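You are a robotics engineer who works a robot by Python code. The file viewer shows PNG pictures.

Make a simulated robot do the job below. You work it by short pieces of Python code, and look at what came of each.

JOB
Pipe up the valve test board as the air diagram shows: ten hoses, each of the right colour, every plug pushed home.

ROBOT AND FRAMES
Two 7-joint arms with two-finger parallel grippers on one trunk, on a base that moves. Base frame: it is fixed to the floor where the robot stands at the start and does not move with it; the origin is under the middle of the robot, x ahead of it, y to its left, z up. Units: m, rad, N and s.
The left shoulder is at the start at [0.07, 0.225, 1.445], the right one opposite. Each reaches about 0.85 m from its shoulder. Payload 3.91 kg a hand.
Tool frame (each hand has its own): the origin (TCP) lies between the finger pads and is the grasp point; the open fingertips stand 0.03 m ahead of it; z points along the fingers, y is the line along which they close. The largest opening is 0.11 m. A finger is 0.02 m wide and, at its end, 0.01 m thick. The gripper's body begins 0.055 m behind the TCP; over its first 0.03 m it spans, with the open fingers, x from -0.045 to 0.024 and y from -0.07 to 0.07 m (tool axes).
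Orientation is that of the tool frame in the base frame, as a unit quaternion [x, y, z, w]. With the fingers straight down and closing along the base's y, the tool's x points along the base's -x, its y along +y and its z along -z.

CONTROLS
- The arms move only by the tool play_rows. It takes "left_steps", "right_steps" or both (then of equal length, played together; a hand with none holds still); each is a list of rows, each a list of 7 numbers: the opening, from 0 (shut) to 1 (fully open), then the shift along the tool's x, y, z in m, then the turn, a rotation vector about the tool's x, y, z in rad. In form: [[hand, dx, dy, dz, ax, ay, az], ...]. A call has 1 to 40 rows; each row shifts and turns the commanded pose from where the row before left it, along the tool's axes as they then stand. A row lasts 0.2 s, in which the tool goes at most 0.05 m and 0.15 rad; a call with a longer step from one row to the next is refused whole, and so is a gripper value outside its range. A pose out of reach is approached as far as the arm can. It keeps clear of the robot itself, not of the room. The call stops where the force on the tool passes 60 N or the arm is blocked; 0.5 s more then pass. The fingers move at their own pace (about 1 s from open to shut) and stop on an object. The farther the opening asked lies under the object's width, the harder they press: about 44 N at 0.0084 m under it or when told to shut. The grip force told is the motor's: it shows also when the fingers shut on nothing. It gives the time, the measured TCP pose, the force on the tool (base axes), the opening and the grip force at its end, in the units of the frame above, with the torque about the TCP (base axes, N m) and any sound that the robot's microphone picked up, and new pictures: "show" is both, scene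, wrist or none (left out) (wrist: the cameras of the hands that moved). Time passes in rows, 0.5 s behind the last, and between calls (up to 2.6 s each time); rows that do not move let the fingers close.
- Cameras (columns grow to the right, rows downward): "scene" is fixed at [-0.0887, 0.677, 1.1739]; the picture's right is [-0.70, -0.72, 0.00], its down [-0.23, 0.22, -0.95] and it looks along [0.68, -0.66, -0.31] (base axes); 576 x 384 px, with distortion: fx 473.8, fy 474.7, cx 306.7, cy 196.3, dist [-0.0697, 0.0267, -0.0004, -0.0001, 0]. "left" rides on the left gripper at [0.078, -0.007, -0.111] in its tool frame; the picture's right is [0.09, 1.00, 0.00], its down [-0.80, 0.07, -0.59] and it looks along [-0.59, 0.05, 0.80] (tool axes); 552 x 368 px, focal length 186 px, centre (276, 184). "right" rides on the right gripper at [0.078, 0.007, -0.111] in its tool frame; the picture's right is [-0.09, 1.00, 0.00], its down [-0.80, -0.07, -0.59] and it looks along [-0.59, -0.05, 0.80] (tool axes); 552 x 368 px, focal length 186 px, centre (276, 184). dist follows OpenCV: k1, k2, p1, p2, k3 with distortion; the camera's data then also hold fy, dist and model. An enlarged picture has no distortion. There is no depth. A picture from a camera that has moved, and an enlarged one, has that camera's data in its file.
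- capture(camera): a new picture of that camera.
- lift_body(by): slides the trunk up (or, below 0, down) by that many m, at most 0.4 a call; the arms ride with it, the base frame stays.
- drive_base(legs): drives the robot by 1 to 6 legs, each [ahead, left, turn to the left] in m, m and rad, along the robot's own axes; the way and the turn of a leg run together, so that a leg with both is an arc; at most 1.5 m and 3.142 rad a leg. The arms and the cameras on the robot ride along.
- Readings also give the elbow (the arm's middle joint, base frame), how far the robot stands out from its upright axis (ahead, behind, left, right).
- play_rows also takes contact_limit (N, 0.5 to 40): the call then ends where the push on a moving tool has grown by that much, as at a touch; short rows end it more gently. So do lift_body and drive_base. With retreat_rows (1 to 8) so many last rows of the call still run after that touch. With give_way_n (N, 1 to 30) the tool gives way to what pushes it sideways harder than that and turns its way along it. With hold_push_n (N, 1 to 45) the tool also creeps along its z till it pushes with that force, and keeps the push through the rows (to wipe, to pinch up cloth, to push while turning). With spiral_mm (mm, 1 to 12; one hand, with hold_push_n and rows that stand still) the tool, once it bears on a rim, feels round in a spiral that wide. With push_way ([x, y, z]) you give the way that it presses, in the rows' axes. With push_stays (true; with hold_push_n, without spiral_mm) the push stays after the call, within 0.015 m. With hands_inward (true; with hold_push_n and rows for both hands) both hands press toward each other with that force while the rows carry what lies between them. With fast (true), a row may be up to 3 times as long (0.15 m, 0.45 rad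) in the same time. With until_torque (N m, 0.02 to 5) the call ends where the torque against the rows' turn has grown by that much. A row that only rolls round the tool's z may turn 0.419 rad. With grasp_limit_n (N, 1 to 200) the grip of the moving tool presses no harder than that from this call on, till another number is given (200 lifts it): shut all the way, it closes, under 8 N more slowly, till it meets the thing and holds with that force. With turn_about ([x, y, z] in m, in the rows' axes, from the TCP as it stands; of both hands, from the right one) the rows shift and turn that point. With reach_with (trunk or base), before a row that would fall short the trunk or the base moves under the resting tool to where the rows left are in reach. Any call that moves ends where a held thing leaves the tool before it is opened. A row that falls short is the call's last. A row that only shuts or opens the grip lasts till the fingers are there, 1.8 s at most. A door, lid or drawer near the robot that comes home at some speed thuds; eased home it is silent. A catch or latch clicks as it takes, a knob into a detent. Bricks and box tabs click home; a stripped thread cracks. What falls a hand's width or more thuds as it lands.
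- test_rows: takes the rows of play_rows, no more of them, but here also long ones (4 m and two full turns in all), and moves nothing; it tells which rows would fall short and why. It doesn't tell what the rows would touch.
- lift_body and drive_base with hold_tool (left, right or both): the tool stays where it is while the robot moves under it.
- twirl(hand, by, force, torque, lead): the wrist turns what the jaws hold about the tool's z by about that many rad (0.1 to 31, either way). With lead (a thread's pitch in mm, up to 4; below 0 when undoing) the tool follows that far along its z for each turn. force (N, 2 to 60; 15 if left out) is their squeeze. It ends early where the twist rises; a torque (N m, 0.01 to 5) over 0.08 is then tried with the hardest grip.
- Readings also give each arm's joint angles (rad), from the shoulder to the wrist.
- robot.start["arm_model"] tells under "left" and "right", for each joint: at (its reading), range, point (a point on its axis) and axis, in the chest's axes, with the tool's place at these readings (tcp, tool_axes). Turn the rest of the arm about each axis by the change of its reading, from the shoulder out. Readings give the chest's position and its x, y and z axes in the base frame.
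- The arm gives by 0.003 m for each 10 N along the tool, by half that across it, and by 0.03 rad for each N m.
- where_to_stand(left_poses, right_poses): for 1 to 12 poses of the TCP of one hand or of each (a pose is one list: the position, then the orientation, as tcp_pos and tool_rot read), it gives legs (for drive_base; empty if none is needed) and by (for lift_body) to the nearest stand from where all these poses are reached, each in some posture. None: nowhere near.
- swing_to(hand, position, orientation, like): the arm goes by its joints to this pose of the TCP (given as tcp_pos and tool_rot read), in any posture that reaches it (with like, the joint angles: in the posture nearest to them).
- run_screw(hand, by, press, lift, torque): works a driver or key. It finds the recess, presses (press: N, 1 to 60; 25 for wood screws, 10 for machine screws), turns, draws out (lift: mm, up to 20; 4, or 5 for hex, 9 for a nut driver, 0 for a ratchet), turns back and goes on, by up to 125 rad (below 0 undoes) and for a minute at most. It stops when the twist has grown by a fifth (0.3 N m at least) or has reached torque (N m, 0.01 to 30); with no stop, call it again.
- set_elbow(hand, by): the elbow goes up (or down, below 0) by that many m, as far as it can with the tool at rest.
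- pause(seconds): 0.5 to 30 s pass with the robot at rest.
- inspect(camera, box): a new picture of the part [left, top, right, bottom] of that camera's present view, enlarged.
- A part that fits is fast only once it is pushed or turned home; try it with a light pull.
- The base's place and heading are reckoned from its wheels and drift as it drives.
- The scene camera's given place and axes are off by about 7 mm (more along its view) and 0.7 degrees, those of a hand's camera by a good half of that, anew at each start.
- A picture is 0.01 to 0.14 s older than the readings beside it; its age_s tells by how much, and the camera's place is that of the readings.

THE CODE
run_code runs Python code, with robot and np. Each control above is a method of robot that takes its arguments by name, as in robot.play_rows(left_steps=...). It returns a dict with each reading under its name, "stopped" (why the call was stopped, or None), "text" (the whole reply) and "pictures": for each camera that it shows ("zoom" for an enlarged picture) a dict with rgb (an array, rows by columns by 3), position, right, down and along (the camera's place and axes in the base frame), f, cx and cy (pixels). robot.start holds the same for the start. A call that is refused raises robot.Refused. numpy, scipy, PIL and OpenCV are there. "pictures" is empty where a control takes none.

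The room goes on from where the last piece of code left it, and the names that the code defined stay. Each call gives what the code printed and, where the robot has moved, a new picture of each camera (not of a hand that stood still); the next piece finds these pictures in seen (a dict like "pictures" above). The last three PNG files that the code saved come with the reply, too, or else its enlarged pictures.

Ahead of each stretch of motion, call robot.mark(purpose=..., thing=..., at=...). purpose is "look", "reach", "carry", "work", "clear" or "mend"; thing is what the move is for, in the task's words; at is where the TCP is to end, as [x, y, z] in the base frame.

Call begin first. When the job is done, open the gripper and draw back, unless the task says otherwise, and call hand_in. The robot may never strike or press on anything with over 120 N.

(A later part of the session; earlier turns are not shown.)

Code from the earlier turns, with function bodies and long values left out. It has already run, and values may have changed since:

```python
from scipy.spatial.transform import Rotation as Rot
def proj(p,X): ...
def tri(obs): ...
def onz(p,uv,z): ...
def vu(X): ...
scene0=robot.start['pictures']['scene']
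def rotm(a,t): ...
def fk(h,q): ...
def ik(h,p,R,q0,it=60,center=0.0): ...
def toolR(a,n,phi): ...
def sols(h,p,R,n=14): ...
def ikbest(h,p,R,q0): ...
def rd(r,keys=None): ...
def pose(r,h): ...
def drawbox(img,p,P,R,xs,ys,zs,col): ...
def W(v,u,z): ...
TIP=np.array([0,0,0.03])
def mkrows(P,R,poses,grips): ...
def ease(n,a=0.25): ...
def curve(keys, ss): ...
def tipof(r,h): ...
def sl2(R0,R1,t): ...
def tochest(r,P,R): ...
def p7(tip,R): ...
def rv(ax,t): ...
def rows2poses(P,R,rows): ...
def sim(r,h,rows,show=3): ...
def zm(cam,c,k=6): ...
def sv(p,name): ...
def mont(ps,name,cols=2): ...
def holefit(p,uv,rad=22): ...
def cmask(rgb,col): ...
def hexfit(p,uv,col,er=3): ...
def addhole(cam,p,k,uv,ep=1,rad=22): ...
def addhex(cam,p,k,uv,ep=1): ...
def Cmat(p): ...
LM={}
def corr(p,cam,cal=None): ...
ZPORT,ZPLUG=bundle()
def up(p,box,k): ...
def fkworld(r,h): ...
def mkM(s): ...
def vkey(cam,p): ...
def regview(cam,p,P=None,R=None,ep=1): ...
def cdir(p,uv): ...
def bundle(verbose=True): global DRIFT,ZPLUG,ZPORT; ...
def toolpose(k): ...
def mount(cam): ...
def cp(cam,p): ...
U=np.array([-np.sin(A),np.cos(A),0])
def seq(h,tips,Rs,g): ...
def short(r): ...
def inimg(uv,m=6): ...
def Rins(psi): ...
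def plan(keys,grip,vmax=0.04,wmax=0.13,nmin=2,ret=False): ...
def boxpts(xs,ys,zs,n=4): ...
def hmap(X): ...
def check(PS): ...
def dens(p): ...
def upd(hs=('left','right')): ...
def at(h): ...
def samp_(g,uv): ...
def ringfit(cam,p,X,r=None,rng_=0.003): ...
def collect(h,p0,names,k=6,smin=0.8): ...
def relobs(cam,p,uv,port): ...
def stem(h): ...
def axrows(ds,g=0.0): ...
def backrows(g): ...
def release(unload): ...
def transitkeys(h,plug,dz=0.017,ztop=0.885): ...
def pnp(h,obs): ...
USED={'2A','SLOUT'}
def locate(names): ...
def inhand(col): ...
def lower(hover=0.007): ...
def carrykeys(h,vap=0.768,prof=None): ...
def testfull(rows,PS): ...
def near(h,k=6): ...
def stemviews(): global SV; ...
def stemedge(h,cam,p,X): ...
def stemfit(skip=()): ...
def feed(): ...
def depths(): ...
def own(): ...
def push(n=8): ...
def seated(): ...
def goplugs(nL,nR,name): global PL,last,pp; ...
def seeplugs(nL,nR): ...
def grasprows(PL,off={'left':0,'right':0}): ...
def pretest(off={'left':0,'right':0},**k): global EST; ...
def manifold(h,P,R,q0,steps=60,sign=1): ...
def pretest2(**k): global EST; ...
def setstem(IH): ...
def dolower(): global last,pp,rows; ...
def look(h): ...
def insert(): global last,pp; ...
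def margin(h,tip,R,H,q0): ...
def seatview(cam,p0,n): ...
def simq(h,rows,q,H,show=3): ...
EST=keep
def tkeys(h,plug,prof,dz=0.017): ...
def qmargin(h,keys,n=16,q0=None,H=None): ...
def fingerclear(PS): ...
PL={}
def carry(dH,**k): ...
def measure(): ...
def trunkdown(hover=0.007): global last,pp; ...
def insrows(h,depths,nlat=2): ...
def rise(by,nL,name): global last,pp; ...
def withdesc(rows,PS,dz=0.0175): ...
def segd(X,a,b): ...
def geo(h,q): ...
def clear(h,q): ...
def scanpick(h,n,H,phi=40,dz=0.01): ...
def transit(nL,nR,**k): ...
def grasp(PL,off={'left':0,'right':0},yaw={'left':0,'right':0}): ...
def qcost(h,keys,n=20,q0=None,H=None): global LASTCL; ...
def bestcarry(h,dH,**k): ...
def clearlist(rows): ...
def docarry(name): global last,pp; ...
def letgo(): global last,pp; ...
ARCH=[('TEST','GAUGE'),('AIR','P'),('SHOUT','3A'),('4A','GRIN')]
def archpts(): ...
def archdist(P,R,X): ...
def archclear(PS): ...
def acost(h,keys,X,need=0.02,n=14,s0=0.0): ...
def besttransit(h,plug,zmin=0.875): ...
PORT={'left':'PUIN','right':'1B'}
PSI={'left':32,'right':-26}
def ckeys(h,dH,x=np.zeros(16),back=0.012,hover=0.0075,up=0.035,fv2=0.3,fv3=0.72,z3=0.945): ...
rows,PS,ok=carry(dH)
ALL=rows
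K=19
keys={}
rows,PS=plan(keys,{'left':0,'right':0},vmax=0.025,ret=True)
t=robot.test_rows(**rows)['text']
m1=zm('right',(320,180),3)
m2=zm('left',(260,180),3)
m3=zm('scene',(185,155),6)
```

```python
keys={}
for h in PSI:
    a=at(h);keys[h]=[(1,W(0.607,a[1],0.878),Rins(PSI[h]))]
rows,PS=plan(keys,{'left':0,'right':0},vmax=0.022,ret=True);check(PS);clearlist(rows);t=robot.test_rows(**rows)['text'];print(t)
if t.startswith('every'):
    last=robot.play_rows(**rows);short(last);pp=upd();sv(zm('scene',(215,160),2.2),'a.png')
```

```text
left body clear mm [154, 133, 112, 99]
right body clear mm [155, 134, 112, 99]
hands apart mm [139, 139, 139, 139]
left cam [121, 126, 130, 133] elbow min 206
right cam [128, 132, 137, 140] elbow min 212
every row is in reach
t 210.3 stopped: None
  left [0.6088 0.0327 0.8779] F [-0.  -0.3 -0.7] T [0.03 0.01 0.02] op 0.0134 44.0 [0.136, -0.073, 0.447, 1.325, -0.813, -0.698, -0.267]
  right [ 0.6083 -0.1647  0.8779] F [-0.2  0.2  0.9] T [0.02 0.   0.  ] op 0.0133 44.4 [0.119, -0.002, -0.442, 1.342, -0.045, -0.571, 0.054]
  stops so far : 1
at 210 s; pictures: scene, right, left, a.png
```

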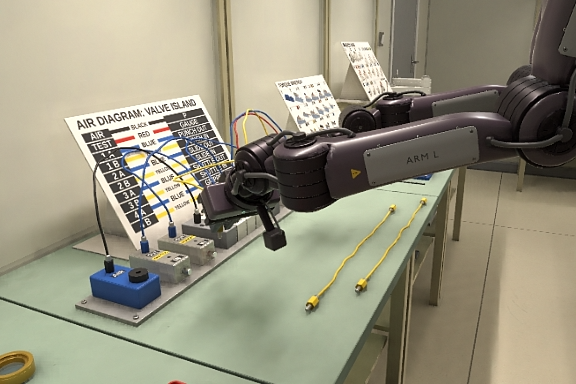

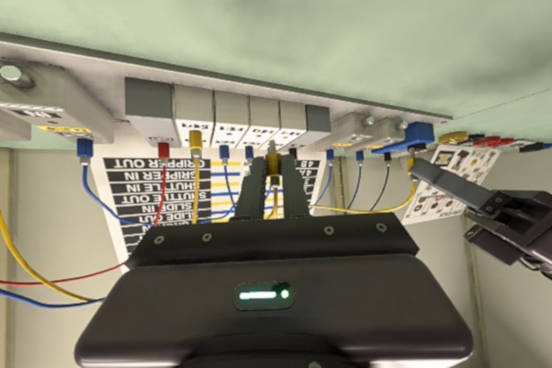

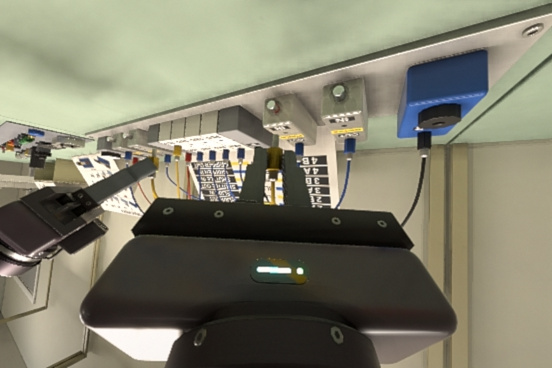

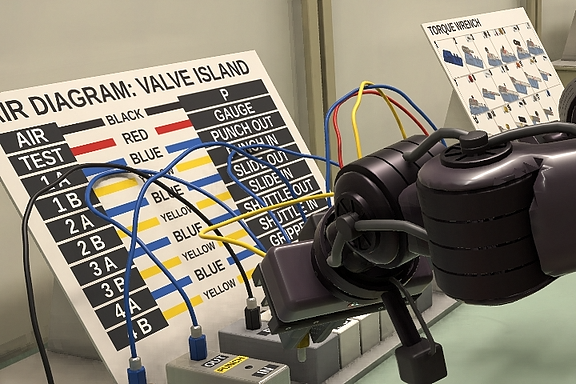

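```python
keys={}
for h in PSI:
    a=at(h);b=vu(LM[PORT[h]]);R1=Rins(PSI[h])
    keys[h]=[(0.42,W(0.632,a[1]*0.9+b[1]*0.1,0.882),rv(U,np.radians(-21))@R1),(0.85,W(b[0]-0.002,a[1]*0.05+b[1]*0.95,0.868),rv(U,np.radians(-4))@R1),(1,W(b[0],b[1],b[2]+0.0227+0.0075),R1)]
rows,PS=plan(keys,{'left':0,'right':0},vmax=0.022,wmax=0.11,ret=True);print(len(rows['left_steps']));check(PS);archclear(PS);clearlist(rows);t=robot.test_rows(**rows)['text'];print(t)
if t.startswith('every'):
    robot.mark(purpose='carry',thing='yellow hose to PUIN and 1B',at=PS['left'][-1][0].tolist())
    last=robot.play_rows(**rows);short(last);pp=upd();measure();sv(zm('scene',(205,165),2.2),'c.png')
```

```text
12
left body clear mm [96, 88, 77, 64, 51, 55, 63, 70, 76, 79, 68, 66]
right body clear mm [95, 87, 75, 62, 48, 53, 62, 69, 75, 78, 78, 77]
hands apart mm [139, 140, 139, 136, 132, 122, 103, 83, 67, 63, 61, 61]
left arch clear mm [109, 107, 103, 98, 92, 84, 74, 67, 65, 65, 64, 63]
right arch clear mm [72, 70, 68, 65, 62, 60, 64, 56, 51, 49, 47, 46]
left cam [135, 139, 145, 151, 157, 155, 151, 148, 144, 141, 140, 140] elbow min 210
right cam [142, 146, 151, 158, 163, 162, 158, 155, 152, 150, 150, 149] elbow min 164
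every row is in reach
t 213.8 stopped: None
  left [0.6826 0.0026 0.8564] F [-0.4 -0.2  0.7] T [-0.    0.02  0.  ] op 0.0134 44.1 [0.377, -0.033, 0.358, 0.934, -0.621, -0.583, -0.396]
  right [ 0.6828 -0.1151  0.8575] F [ 0.3  1.  -1. ] T [-0.    0.04  0.02] op 0.0133 44.0 [0.463, -0.152, -0.487, 0.799, -0.023, -0.405, 0.105]
  stops so far : 1
left pnp ['PUIN', 'SHIN', '1B', '2B', '3B', 'SLIN'] [-0.8  0.2 -0.8 -1.2 -0.3  0.3] cost 4.1
right pnp ['1B', '2B', '3B', 'SHIN'] [-0.5 -1.5 -0.5 -0.   0.2  0.8] cost 3.9
left stem-hole [ 0.1 -0.1  7.6]
right stem-hole [-0.6 -1.2  8.2]
  left left off -0.10 sc 0.97 ring 0.89 [-1.   -0.04] True
  left right off 0.15 sc 0.58 ring 0.76 [-0.13 -0.99] True
  left scene off -0.18 sc 0.91 ring 0.96 [-0.94  0.34] True
left in hand a,y,n [22.19  0.11 -1.12] resid [ 0.2 -0.2 -0.   0.   0.1]
  right right off 0.27 sc 0.87 ring 0.92 [-1.    0.05] True
  right left off -0.95 sc 0.92 ring 0.85 [-0.16  0.99] True
  right scene off 2.90 sc 0.09 ring 0.15 [-0.13  0.99] False
right in hand a,y,n [22.88 -0.31 -1.29] resid [-0.6 -1.  -0.2  0.1]
left stem-hole [ 0.3 -0.1  7.6]
right stem-hole [ 0.4 -1.   8.2]
at 214 s; pictures: scene, right, left, b.png, a.png, c.png
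```

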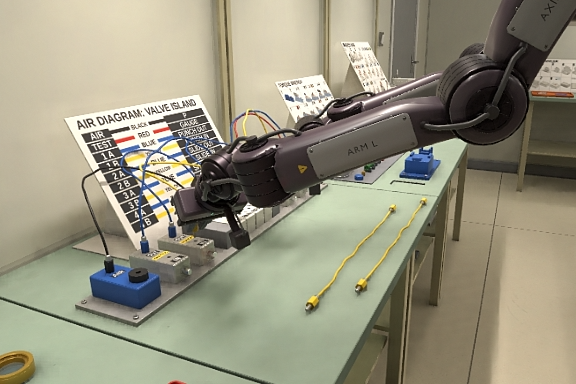

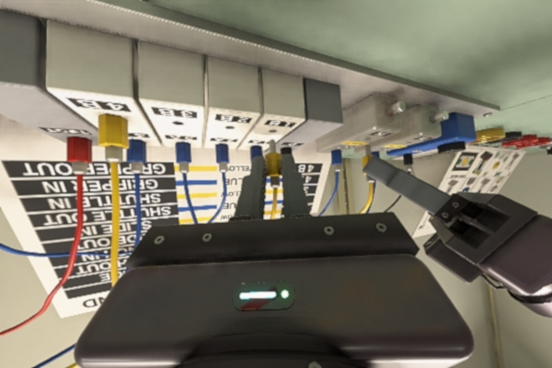

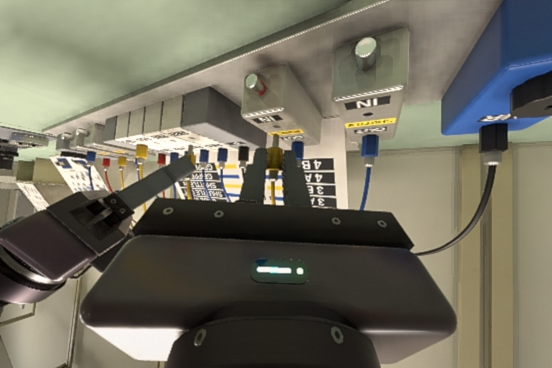

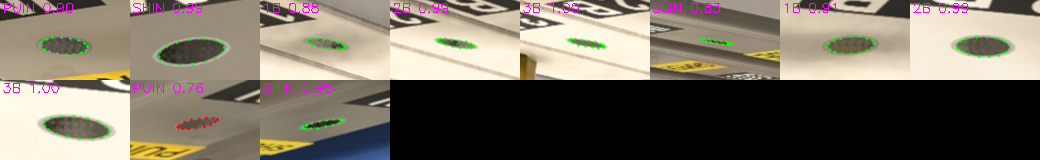

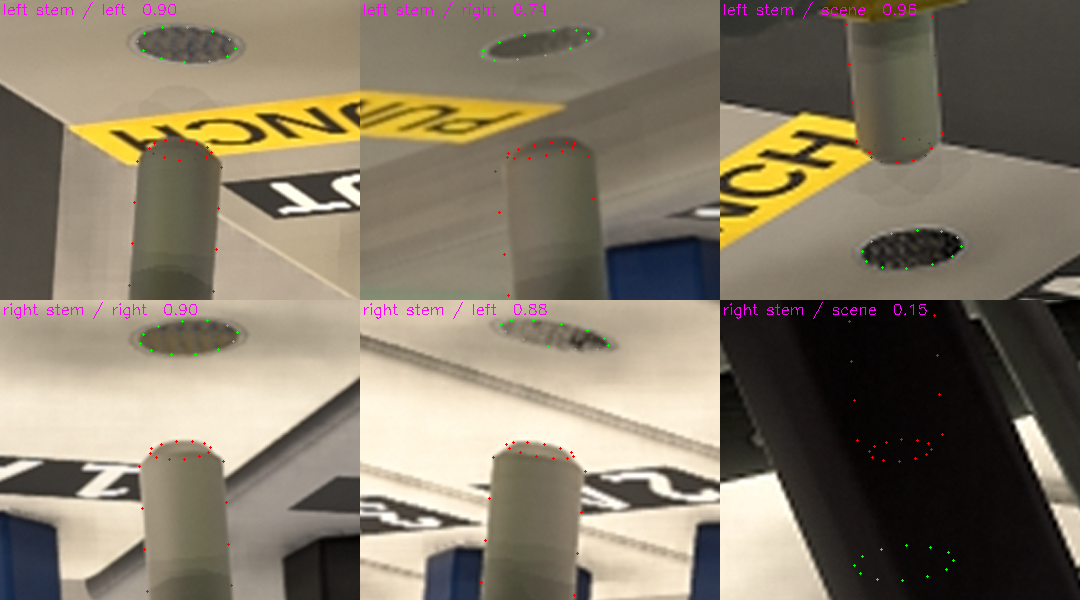

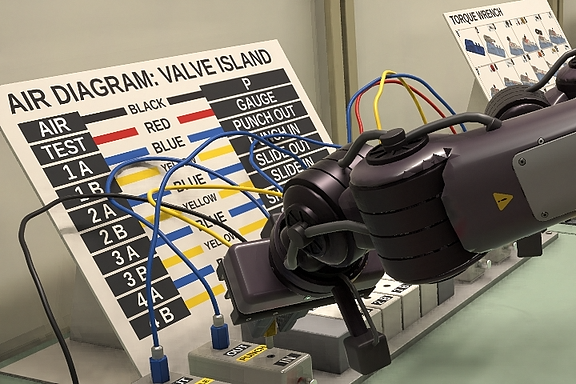

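```python
insert()
```

```text
t 215.8 stopped: None
  left [0.6831 0.0036 0.8452] F [ 1.9 -1.2  2.7] T [ 0.02 -0.14 -0.02] op 0.0134 44.1 [0.393, -0.024, 0.351, 0.881, -0.606, -0.557, -0.414]
  right [ 0.6818 -0.114   0.8448] F [ 0.1 -1.6  3.1] T [-0.   -0.09 -0.02] op 0.0133 43.8 [0.482, -0.166, -0.485, 0.724, -0.019, -0.344, 0.106]
  stops so far : 1
stem-hole {'left': array([ 1.2, -0.6, -3. ]), 'right': array([ 0.4,  1.2, -4. ])}
t 217.8 stopped: None
  left [0.6818 0.0037 0.8351] F [-0.5  1.5 16.6] T [-0.2  -0.31  0.01] op 0.0134 44.0 [0.433, -0.003, 0.351, 0.77, -0.595, -0.487, -0.45]
  right [ 0.6825 -0.1152  0.8365] F [-2.9 -2.6 18.4] T [ 0.12 -0.22 -0.03] op 0.0133 43.9 [0.532, -0.192, -0.48, 0.592, -0.014, -0.253, 0.106]
  heard : snap, snap
  stops so far : 1
stem-hole {'left': array([  0.2,  -0.7, -12.9]), 'right': array([  1.4,   1.1, -12.3])}
at 218 s; pictures: scene, right, left, a.png
```

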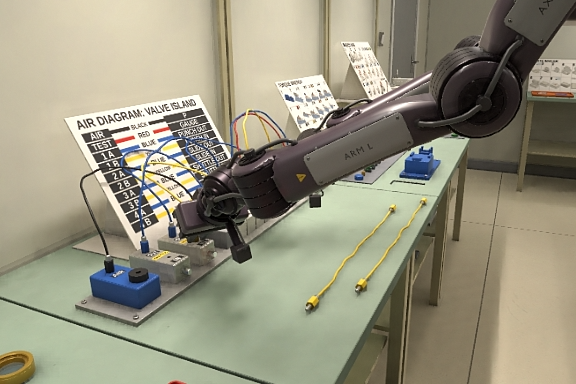

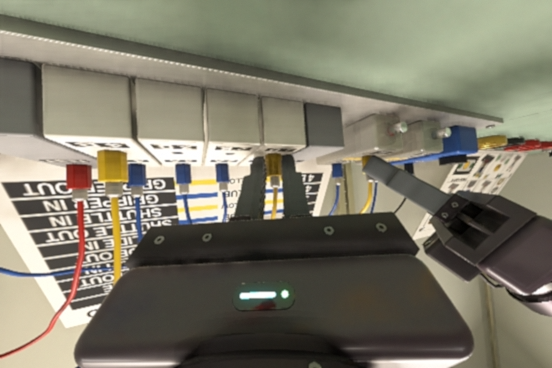

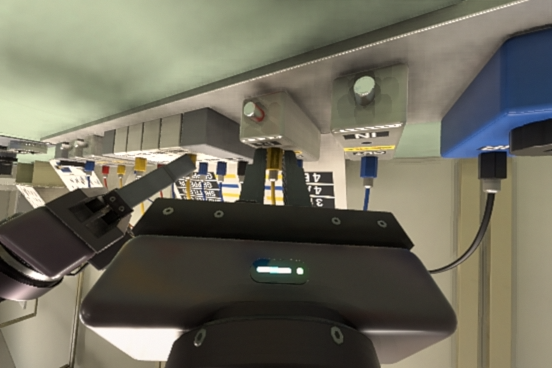

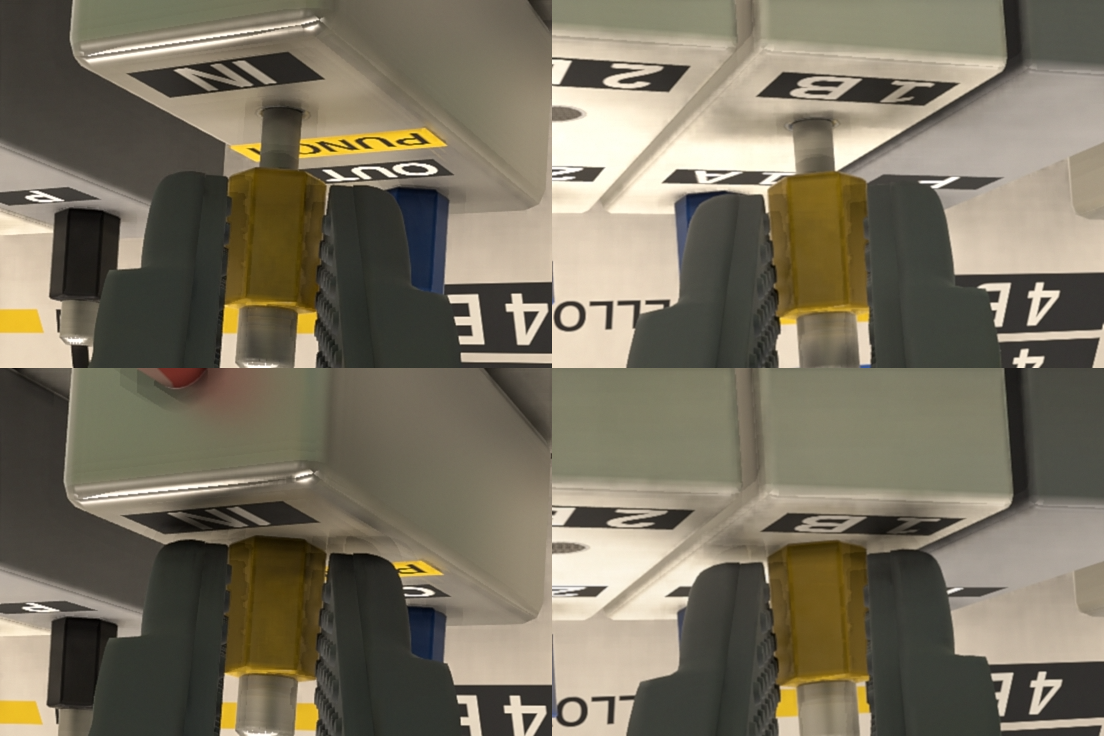

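```python
letgo()
for n in('y4L','y4R','y3L','y3R'):
    c0=cp('scene',scene0);p=zm('scene',proj(c0,LM[n])[0],6);c=cp('scene',p);q,hull=hexfit(p,proj(c,LM[n])[0],'y',er=3);X=onz(c,q,ZPLUG);print(n,vu(X),vu(X-LM[n]))
    if n=='y4L': LM[n]=X
```

```text
t 219.9 stopped: None
  left [0.6618 0.0165 0.8622] F [-0.1 -0.4 -0.9] T [-0.01 -0.03  0.02] op 0.0205 0.1 [0.304, -0.03, 0.377, 1.056, -0.689, -0.625, -0.335]
  right [ 0.6603 -0.1246  0.8618] F [ 0.5 -0.4 -0.2] T [-0.02  0.02 -0.01] op 0.0201 0.0 [0.353, -0.101, -0.492, 0.983, -0.021, -0.464, 0.099]
  stops so far : 1
left pnp ['SHIN', '2B', '3B', 'SLIN'] [-1.8  0.4  0.4 -2.2 -0.5  0.2] cost 6.2
right pnp ['2B', '3B', 'SHIN'] [-1.  -2.3  0.9 -0.   0.1  1.1] cost 8.0
y4L [ 0.3745 -0.0265  0.7878] [0.0125 0.0005 0.    ]
y4R [ 0.3579 -0.5068  0.7878] [-0.0008  0.0006 -0.    ]
y3L [0.4273 0.0576 0.7878] [-0.0001  0.0005  0.    ]
y3R [ 0.4179 -0.4237  0.7878] [-0.0006 -0.0007  0.0001]
at 220 s; pictures: scene, right, left, b.png, c.png, a.png
```

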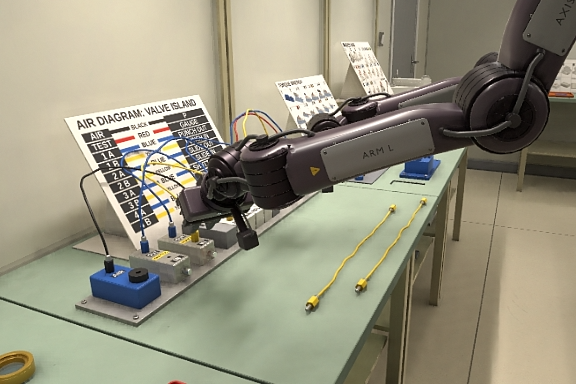

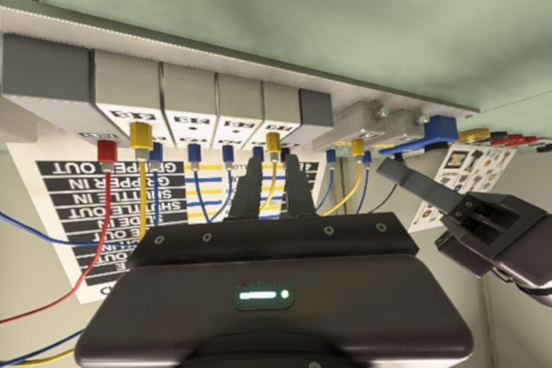

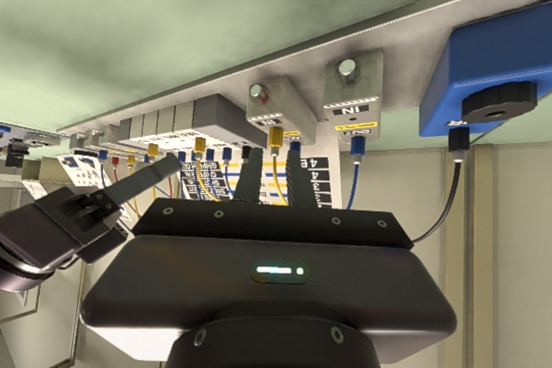

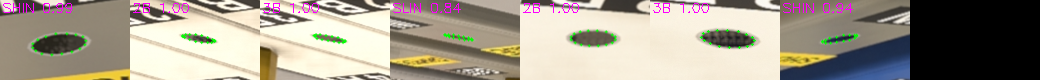

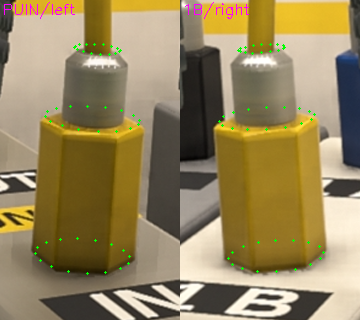

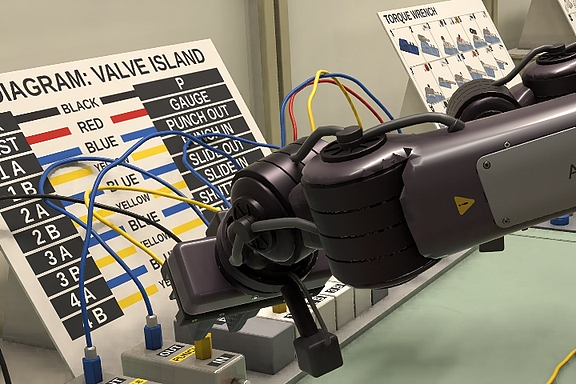

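```python
rise(0.06,'y4L','third yellow')
rows,PS,ok=transit('y4L','y4R',zmin=0.885);clearlist(rows);archclear(PS)
```

```text
t 221.2 stopped: None
  left [0.6615 0.0183 0.9238] F [-0.6  0.9 -1. ] T [-0.01  0.01 -0.01] op 0.0205 0.0 [0.304, -0.035, 0.387, 1.061, -0.691, -0.632, -0.346]
  right [ 0.6597 -0.1243  0.9232] F [0.2 0.6 0. ] T [-0.01  0.    0.  ] op 0.0201 0.1 [0.353, -0.101, -0.496, 0.986, -0.019, -0.466, 0.103]
  stops so far : 1
H 1.4398
left cost 1.19->0.43 margin 0.31 [0.077 0.219] [ 0.32  0.15 -1.16  1.06  0.03 -1.68 -0.58] [-1.1  0.2  0.2 -0.5 -0.2 -0.3 -0.1 -0.4  0.7 -0.9  0.3  0.   0.5 -0.2]
right cost 0.28->0.23 margin 0.34 [0.079 0.196] [ 0.18  0.58 -0.92  1.32 -0.45 -1.5  -0.31] [-0.9 -0.5  0.3 -0.3 -0.3 -0.5  0.6 -0.5  0.1 -0.2  0.1 -0.3 -0.5 -0.1]
22
left body clear mm [146, 148, 152, 157, 163, 168, 164, 159, 157, 156, 152, 146, 136, 126, 116, 103, 90, 78, 70, 66, 64, 63]
right body clear mm [146, 150, 155, 162, 170, 175, 173, 171, 168, 164, 158, 147, 133, 120, 108, 96, 86, 77, 70, 66, 64, 63]
hands apart mm [84, 84, 85, 87, 92, 100, 110, 118, 117, 120, 116, 114, 111, 107, 99, 89, 80, 67, 57, 57, 57, 57]
left finger clear mm [89, 88, 88, 100, 120, 115, 109, 103, 97, 91, 83, 75, 65, 55, 47, 40, 34, 28, 24, 20, 17, 16]
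right finger clear mm [89, 89, 102, 127, 122, 117, 112, 107, 101, 94, 86, 75, 64, 54, 45, 38, 33, 28, 24, 20, 17, 16]
every row is in reach
left cam [136, 135, 133, 131, 129, 126, 125, 123, 119, 113, 108, 102, 96, 91, 86, 82, 79, 76, 76, 76, 77, 77] elbow min 219
right cam [144, 141, 137, 132, 126, 120, 114, 108, 102, 96, 91, 88, 85, 83, 81, 80, 79, 79, 78, 79, 79, 80] elbow min 187
left arch clear mm [63, 69, 79, 92, 108, 126, 146, 165, 180, 194, 212, 231, 247, 262, 262, 259, 260, 261, 261, 261, 261, 261]
right arch clear mm [67, 72, 80, 81, 84, 89, 99, 115, 135, 154, 179, 202, 213, 226, 237, 246, 256, 262, 263, 263, 263, 263]
at 221 s; pictures: scene, right, left
```

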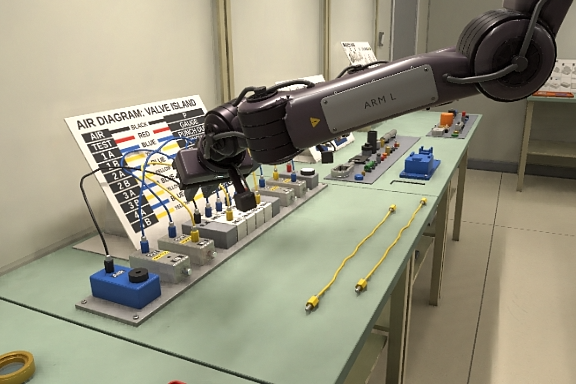

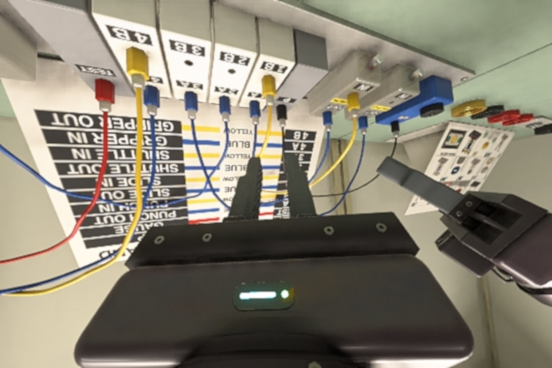

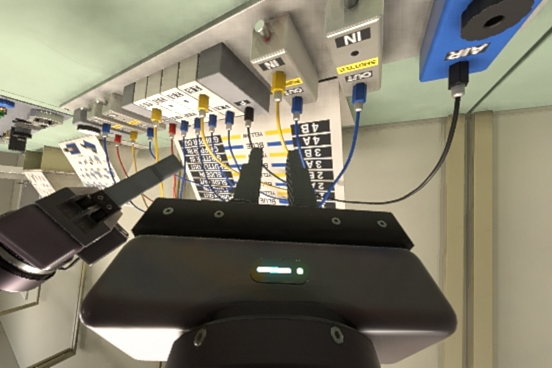

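```python
if ok: goplugs('y4L','y4R','third yellow')
```

```text
t 226.7 stopped: None
  left [ 0.3734 -0.0277  0.8045] F [-0.2 -0.2 -0.1] T [ 0.01 -0.01  0.03] op 0.0205 0.1 [0.321, 0.143, -1.145, 1.044, -0.026, -1.67, -0.538]
  right [ 0.3591 -0.5099  0.8032] F [ 1.  -0.6  0. ] T [-0.   -0.03  0.01] op 0.0201 0.0 [0.188, 0.572, -0.93, 1.306, -0.45, -1.489, -0.305]
  stops so far : 1
left y4L plug [ 0.3724 -0.0268  0.7878] vs map [-2.1 -0.3  0. ] from tip [ -0.6   0.7 -17.2]
right y4R plug [ 0.3585 -0.5072  0.7878] vs map [-0.2  0.2 -0. ] from tip [ -0.8   1.8 -15.1]
at 227 s; pictures: scene, right, left, a.png
```

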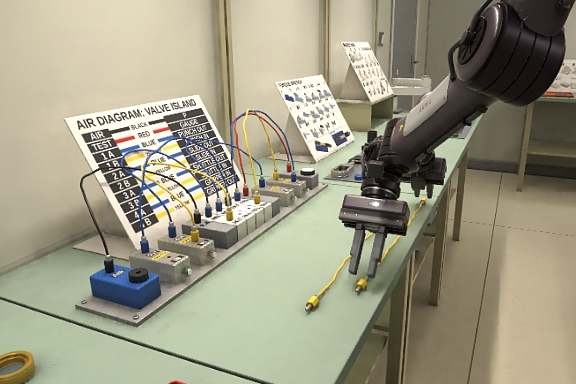

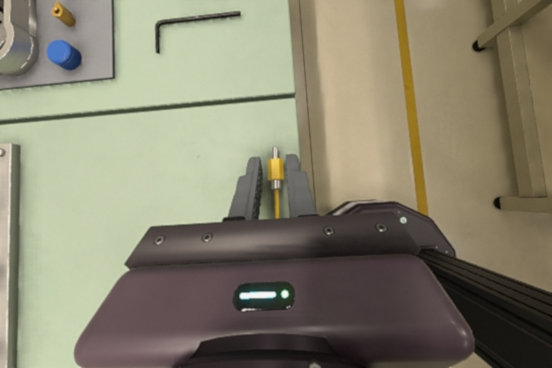

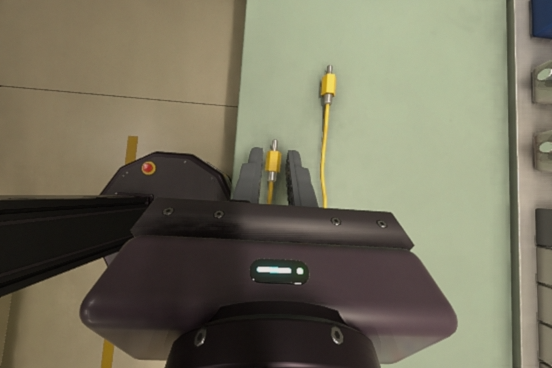

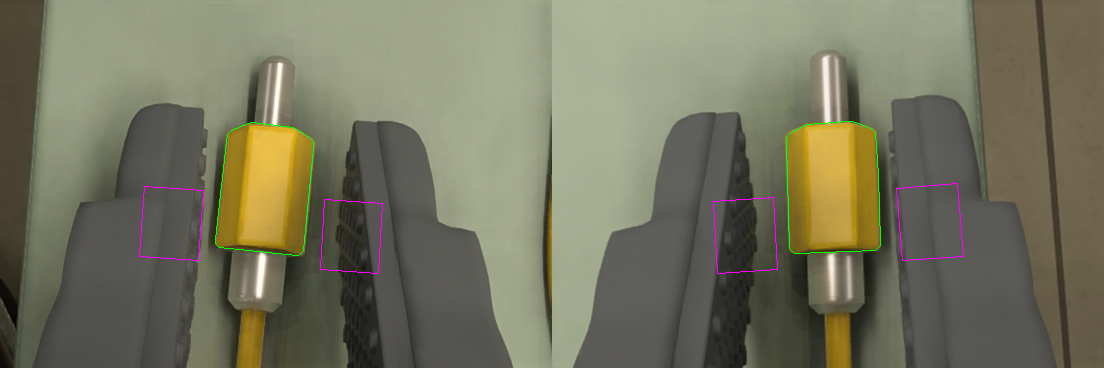

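```python
last=grasp(PL,yaw={'left':-2,'right':-2});short(last);pp=upd();IH=inhand('y')
PORT={'left':'2B','right':'SLIN'};PSI={'left':14,'right':-10}
def ckeys(h,dH,x=np.zeros(16),back=0.0,hover=0.0075,up=0.035,fv2=0.24,fv3=0.52,z3=0.925,tilt=0):
    P,R=EST[h];a=at(h);b=vu(LM[PORT[h]]);R1=Rins(PSI[h]);Rt=rv(U,np.radians(tilt))@R1;ze=b[2]+0.0227+hover+dH;ks=[]
    for i,(s,fv,fu,z,fr) in enumerate([(0.13,max(0,0.03+0.02*x[13]),0.07,a[2]+up,0.07+0.02*x[14]),(0.42,fv2+0.03*x[0],0.42+0.03*x[1],0.90+0.004*x[15],0.5),(0.72,fv3+0.02*x[2],0.82+0.03*x[3],z3,0.97),(0.9,0.88,0.98,0.3*z3+0.7*ze,1)]):
        Rk=sl2(R,Rt,max(0,fr))
        if i in(1,2): Rk=Rot.from_rotvec(x[1+3*i:4+3*i]*(0.07 if i==1 else 0.04)).as_matrix()@Rk
        if i==0: Rk=Rot.from_rotvec(x[10:13]*0.03).as_matrix()@Rk
        ks.append((s,W(a[0]+(b[0]+back-a[0])*fv,a[1]+(b[1]-a[1])*fu,z),Rk))
    return ks+[(1,W(b[0],b[1],ze),R1)]
dH=0.05;rows,PS,ok=carry(dH);clearlist(rows);archclear(PS);fingerclear(PS)
print([round(vu(P+R@TIP)[0],3) for P,R in PS['left']])
```

```text
t 228.6 stopped: None
  left [ 0.372  -0.0269  0.7868] F [-0.3 -0.2  1. ] T [0.01 0.06 0.02] op 0.0133 44.2 [0.332, 0.119, -1.175, 0.963, -0.03, -1.604, -0.534]
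  right [ 0.3582 -0.5076  0.7876] F [-0.6 -0.1  0.2] T [ 0.01  0.02 -0.01] op 0.0134 44.0 [0.215, 0.529, -0.958, 1.215, -0.421, -1.463, -0.295]
  stops so far : 1
left hex centre in hand a,y [ 0.64 -0.27] n by height 0.52
right hex centre in hand a,y [ 0.93 -0.2 ] n by height -0.05
left cost 0.46->0.44 margin 0.30 [0.077 0.186] [ 0.35 -0.11 -0.4   0.92  0.11 -0.42  0.1 ] [ 0.3 -0.1  0.3  0.1  0.3 -0.3  0.   0.3  0.4  0.1 -0.5 -0.1 -0.3  0.3  0.2 -0.2]
right cost 0.42->0.41 margin 0.49 [0.08  0.246] [ 0.25  0.09 -0.17  1.09 -0.11 -0.45  0.13] [ 0.4  0.1  0.2 -0.1 -0.1 -0.8  0.  -0.2  0.3  0.2  0.2 -0.2  0.1  0.   0.3 -0.1]
26
left body clear mm [48, 54, 61, 72, 84, 102, 121, 138, 153, 167, 176, 178, 180, 182, 183, 176, 163, 153, 148, 141, 135, 132, 130, 128, 128, 127]
right body clear mm [48, 54, 61, 71, 84, 101, 120, 137, 152, 166, 174, 177, 179, 181, 183, 175, 162, 153, 148, 141, 135, 132, 130, 128, 128, 127]
hands apart mm [56, 58, 61, 64, 67, 80, 95, 109, 122, 134, 146, 162, 177, 183, 178, 165, 153, 139, 125, 113, 105, 100, 98, 97, 97, 97]
span [479, 477, 474, 469, 462, 451, 437, 420, 402, 383, 365, 348, 330, 311, 293, 274, 256, 239, 223, 211, 202, 197, 195, 193, 193, 193]
every row is in reach
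left cam [79, 78, 78, 77, 76, 76, 77, 79, 81, 84, 89, 94, 101, 108, 115, 123, 131, 136, 138, 141, 143, 145, 146, 147, 148, 148] elbow min 186
right cam [81, 81, 80, 80, 79, 81, 83, 86, 89, 93, 98, 103, 109, 116, 122, 129, 135, 140, 140, 142, 144, 145, 146, 146, 147, 147] elbow min 246
left arch clear mm [267, 266, 265, 263, 261, 260, 258, 257, 257, 257, 252, 248, 242, 231, 216, 199, 179, 158, 129, 99, 75, 62, 56, 54, 53, 51]
right arch clear mm [260, 260, 258, 256, 253, 249, 243, 237, 232, 227, 224, 212, 201, 191, 179, 167, 154, 136, 109, 79, 57, 48, 46, 43, 42, 41]
left finger clear mm [1, 5, 12, 20, 30, 42, 56, 71, 85, 97, 106, 112, 117, 122, 127, 130, 133, 134, 132, 127, 95, 77, 75, 73, 73, 72]
right finger clear mm [2, 6, 12, 20, 30, 42, 56, 71, 85, 97, 106, 112, 117, 122, 127, 131, 134, 134, 132, 127, 123, 77, 75, 73, 73, 72]
[np.float64(0.373), np.float64(0.374), np.float64(0.375), np.float64(0.378), np.float64(0.382), np.float64(0.388), np.float64(0.397), np.float64(0.408), np.float64(0.421), np.float64(0.433), np.float64(0.446), np.float64(0.458), np.float64(0.47), np.float64(0.481), np.float64(0.494), np.float64(0.508), np.float64(0.524), np.float64(0.544), np.float64(0.573), np.float64(0.606), np.float64(0.635), np.float64(0.653), np.float64(0.666), np.float64(0.674), np.float64(0.68), np.float64(0.682)]
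at 229 s; pictures: scene, right, left, a.png
```

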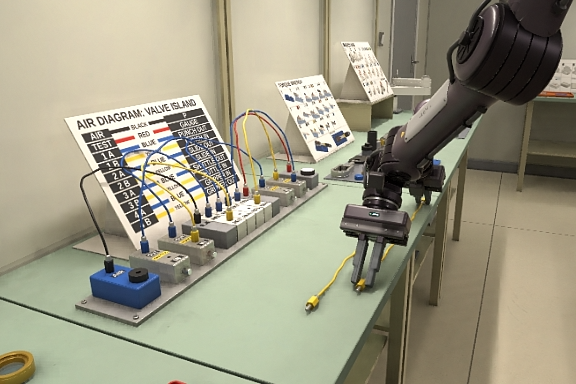

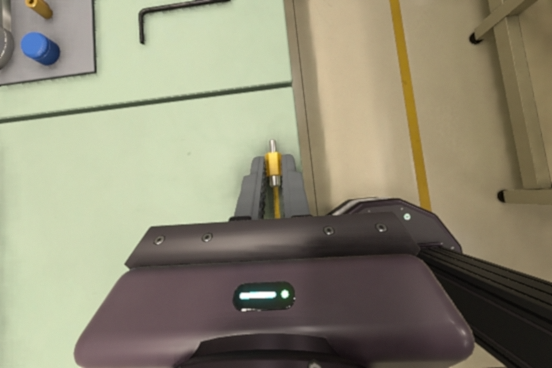

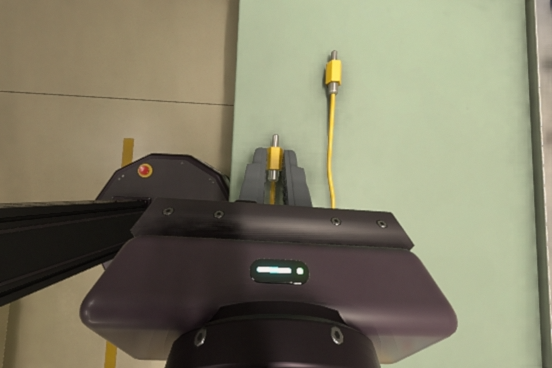

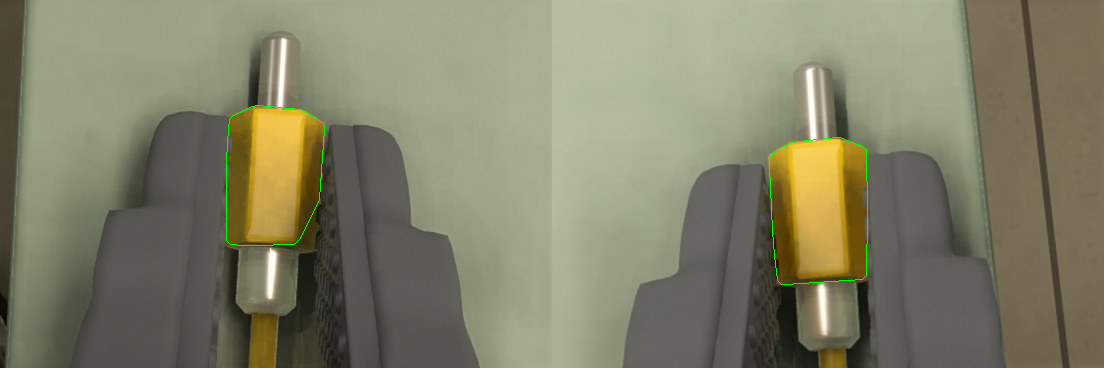

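```python
import inspect as _i
print(PORT,PSI,dH,ok,len(rows['left']) if isinstance(rows,dict) else len(rows))
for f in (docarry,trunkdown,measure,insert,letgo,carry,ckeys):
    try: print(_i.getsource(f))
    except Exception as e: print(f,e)
short(last)
```

```text
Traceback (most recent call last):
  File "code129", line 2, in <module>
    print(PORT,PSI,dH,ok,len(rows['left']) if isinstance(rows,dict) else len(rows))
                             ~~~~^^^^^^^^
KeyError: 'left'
at 229 s; pictures: none, as the robot has not moved
```

```python
print(PORT,PSI,dH,ok,{k:len(v) for k,v in rows.items()})
short(last)
```

```text
{'left': '2B', 'right': 'SLIN'} {'left': 14, 'right': -10} 0.05 True {'left_steps': 26, 'right_steps': 26}
t 228.6 stopped: None
  left [ 0.372  -0.0269  0.7868] F [-0.3 -0.2  1. ] T [0.01 0.06 0.02] op 0.0133 44.2 [0.332, 0.119, -1.175, 0.963, -0.03, -1.604, -0.534]
  right [ 0.3582 -0.5076  0.7876] F [-0.6 -0.1  0.2] T [ 0.01  0.02 -0.01] op 0.0134 44.0 [0.215, 0.529, -0.958, 1.215, -0.421, -1.463, -0.295]
  stops so far : 1
at 229 s; pictures: none, as the robot has not moved
```

```python
docarry('yellow')
```

```text
t 234.1 stopped: None
  left [ 0.6829 -0.1522  0.9069] F [ 0.3 -0.8 -0.2] T [-0.02  0.03  0.02] op 0.0133 43.8 [0.347, -0.12, -0.365, 0.925, 0.101, -0.421, 0.056]
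  right [ 0.6804 -0.3444  0.9082] F [0.2 0.5 0.4] T [-0.03 -0.02 -0.03] op 0.0134 43.8 [0.244, 0.089, -0.176, 1.108, -0.115, -0.45, 0.131]
  stops so far : 1
at 235 s; pictures: scene, right, left, a.png
```

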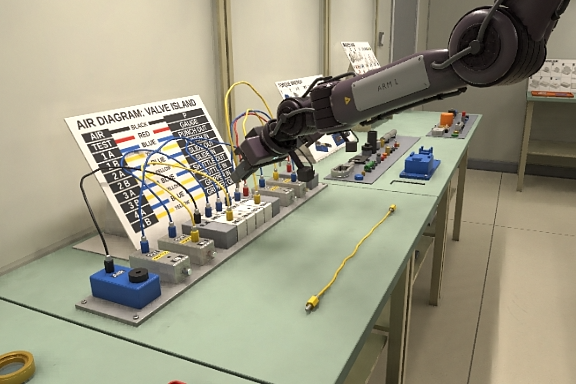

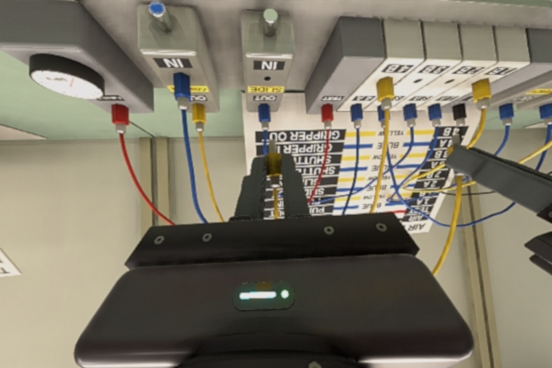

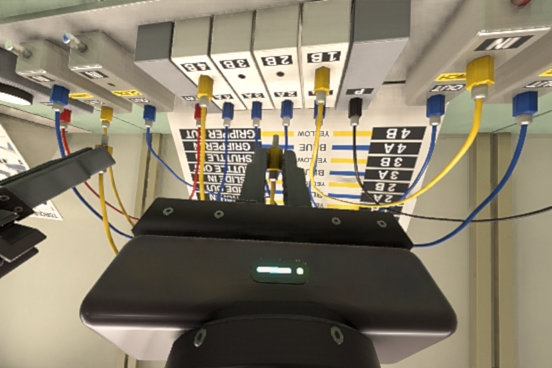

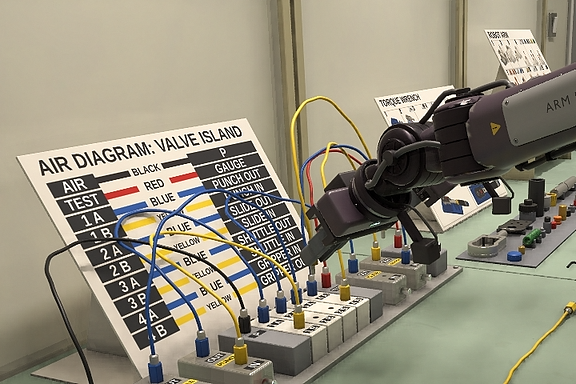

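```python
trunkdown()
```

```text
t 235.8 stopped: None
  left [ 0.6826 -0.1532  0.8547] F [ 0.9  0.4 -0.5] T [-0.02 -0.01 -0.01] op 0.0133 43.7 [0.351, -0.12, -0.367, 0.92, 0.101, -0.419, 0.058]
  right [ 0.6804 -0.3463  0.8581] F [ 0.3  1.  -0.8] T [0.   0.01 0.02] op 0.0134 43.6 [0.244, 0.086, -0.168, 1.105, -0.117, -0.449, 0.12]
  stops so far : 1
H 1.39
left pnp ['2B', '3B'] [ 0.1  0.3  1.   0.  -0.1 -0. ] cost 1.5
right pnp ['SLIN', '3B', '2B'] [ 0.1 -0.4  0.4 -0.1 -0.1  0.2] cost 0.5
left stem-hole [ 1.  -0.4  7.5]
right stem-hole [-0.6  0.2  9.3]
  left left off -0.00 sc 0.92 ring 0.89 [-1.   -0.04] True
  left right off 0.47 sc 0.74 ring 0.89 [-0.4  -0.92] True
  left scene off -0.33 sc 1.00 ring 0.98 [-0.73  0.69] True
left in hand a,y,n [22.54 -0.   -0.78] resid [-0.  -0.5  0.2 -0.2 -0.1]
  right right off 0.17 sc 0.79 ring 0.90 [-1.    0.05] True
  right left off -0.90 sc 0.81 ring 0.59 [-0.42  0.91] False
  right scene off 2.97 sc 0.16 ring 0.92 [-0.29  0.96] False
right in hand a,y,n [22.83 -0.16 -0.81] resid [-0.3  0.  -0.1]
left stem-hole [ 1.5 -0.5  7.5]
right stem-hole [-0.7  0.   9.3]
at 236 s; pictures: scene, right, left, b.png, a.png
```

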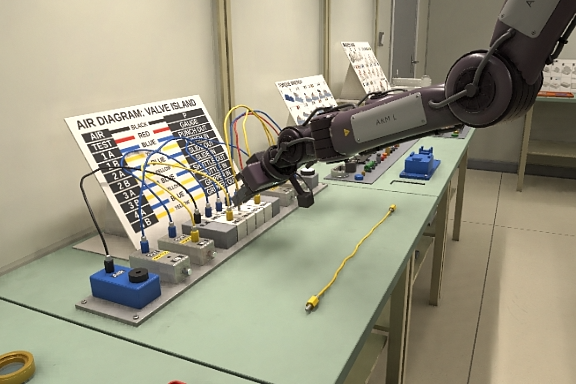

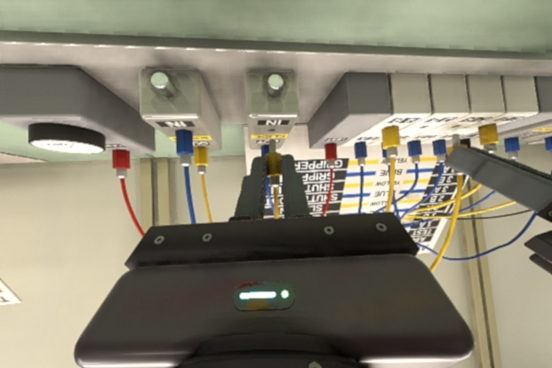

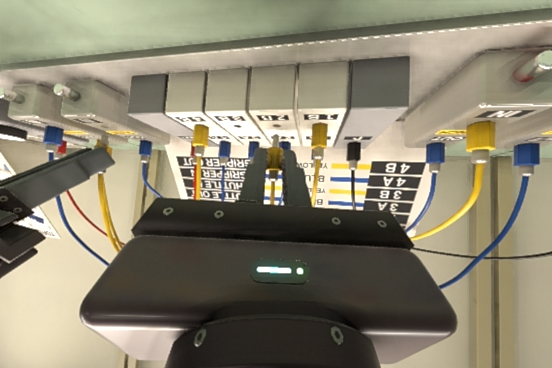

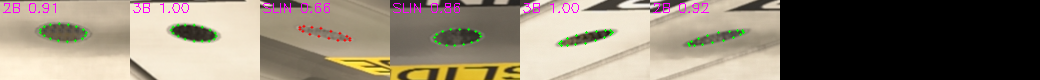

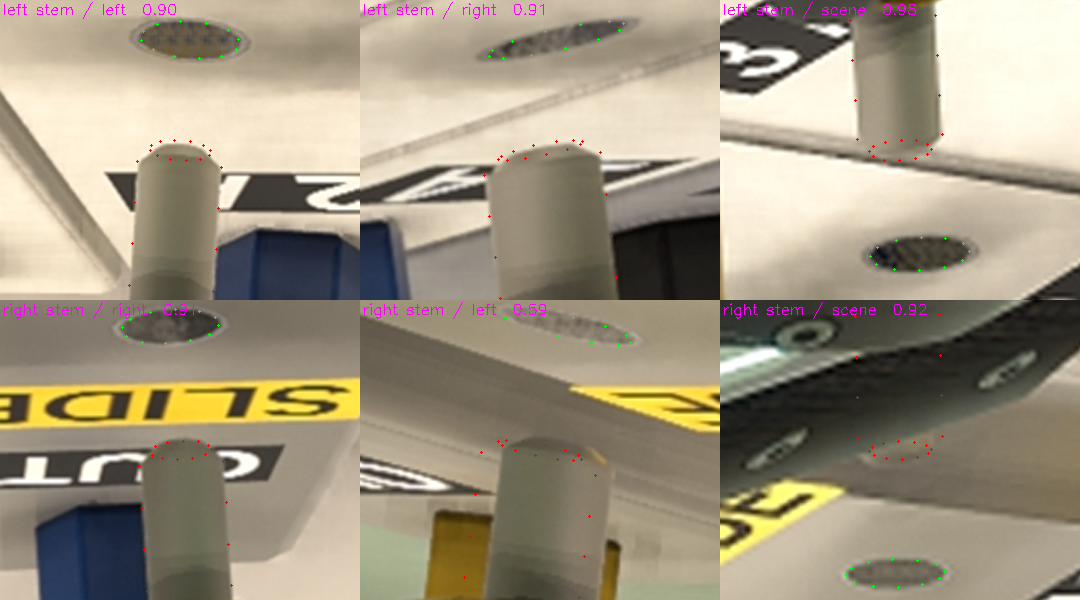

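```python
insert()
```

```text
t 237.6 stopped: None
  left [ 0.6825 -0.1529  0.845 ] F [-1.7  0.3  3.9] T [-0.01 -0.03  0.  ] op 0.0133 44.0 [0.365, -0.129, -0.36, 0.859, 0.101, -0.367, 0.068]
  right [ 0.6818 -0.3464  0.845 ] F [-2.1 -0.4  3.8] T [-0.02 -0.   -0.02] op 0.0134 44.7 [0.265, 0.075, -0.173, 1.04, -0.099, -0.405, 0.113]
  stops so far : 1
stem-hole {'left': array([ 0.2, -0.6, -3.7]), 'right': array([ 0.8,  0.2, -3.4])}
t 239.3 stopped: None
  left [ 0.6825 -0.1524  0.8351] F [-4.6  2.1 16.4] T [-0.   -0.2   0.03] op 0.0133 43.9 [0.407, -0.143, -0.36, 0.752, 0.108, -0.295, 0.073]
  right [ 0.6812 -0.3465  0.8366] F [-5.2 -2.3 17. ] T [ 0.05 -0.18  0.  ] op 0.0134 44.1 [0.295, 0.068, -0.176, 0.955, -0.093, -0.339, 0.108]
  heard : snap, snap
  stops so far : 1
stem-hole {'left': array([  1.2,  -1.1, -12.5]), 'right': array([  0.6,   0.8, -12.7])}
at 239 s; pictures: scene, right, left, a.png
```

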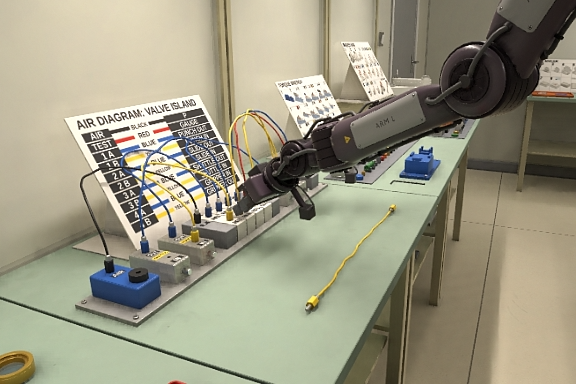

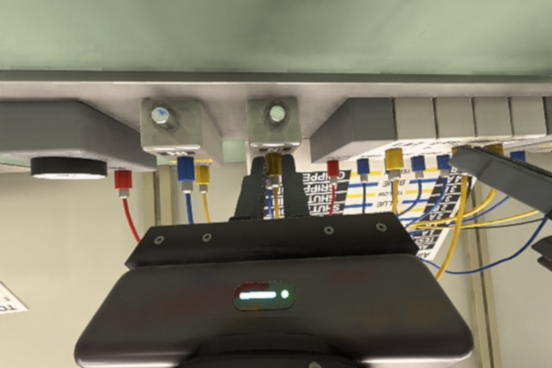

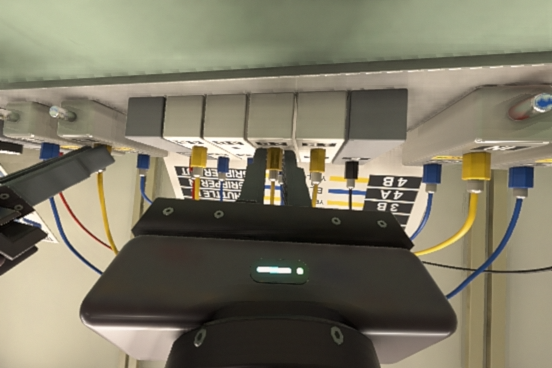

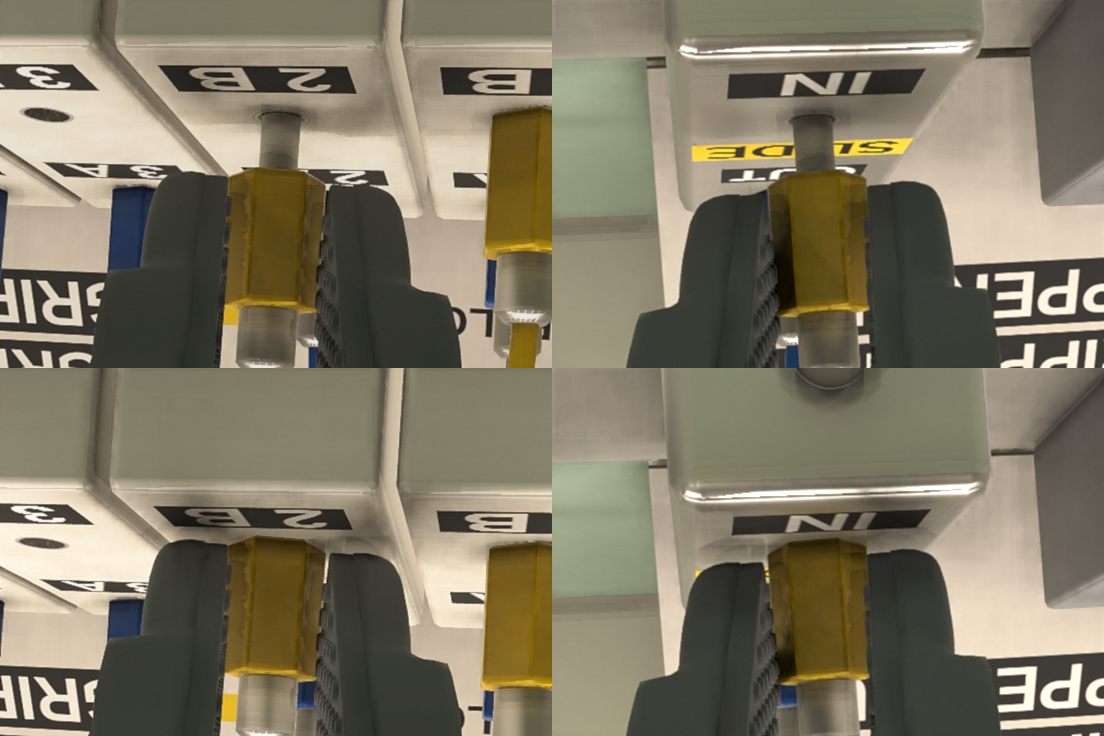

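```python
letgo(); ARCH.append(('2B','SLIN')) if isinstance(ARCH,list) else print(type(ARCH)); print(ARCH,USED)
```

```text
t 242.3 stopped: None
  left [ 0.6587 -0.1465  0.8613] F [ 0.4 -0.3 -0.5] T [ 0.01 -0.02 -0.03] op 0.0205 0.0 [0.243, -0.093, -0.379, 1.084, 0.124, -0.468, 0.042]
  right [ 0.6575 -0.3502  0.8621] F [-0.6  0.3 -0.6] T [-0.03  0.    0.02] op 0.0205 0.0 [0.154, 0.099, -0.162, 1.23, -0.11, -0.478, 0.129]
  stops so far : 1
left pnp ['3B'] [ 0.1 -0.1  0.3 -0.1 -0.1 -0. ] cost 0.2
right pnp ['3B'] [ 0.5 -0.3 -0.4 -0.3 -0.1 -0.3] cost 0.9
[('TEST', 'GAUGE'), ('AIR', 'P'), ('SHOUT', '3A'), ('4A', 'GRIN'), ('4B', 'GROUT'), ('2B', 'SLIN')] {'GRIN', '4A', 'GAUGE', '4B', 'SLOUT', 'GROUT', '1B', '2A', '3A', 'AIR', '1A', 'PUIN', 'P', 'TEST', '2B', 'PUOUT', 'SHOUT', 'SLIN'}
at 242 s; pictures: scene, right, left, b.png, c.png, a.png
```

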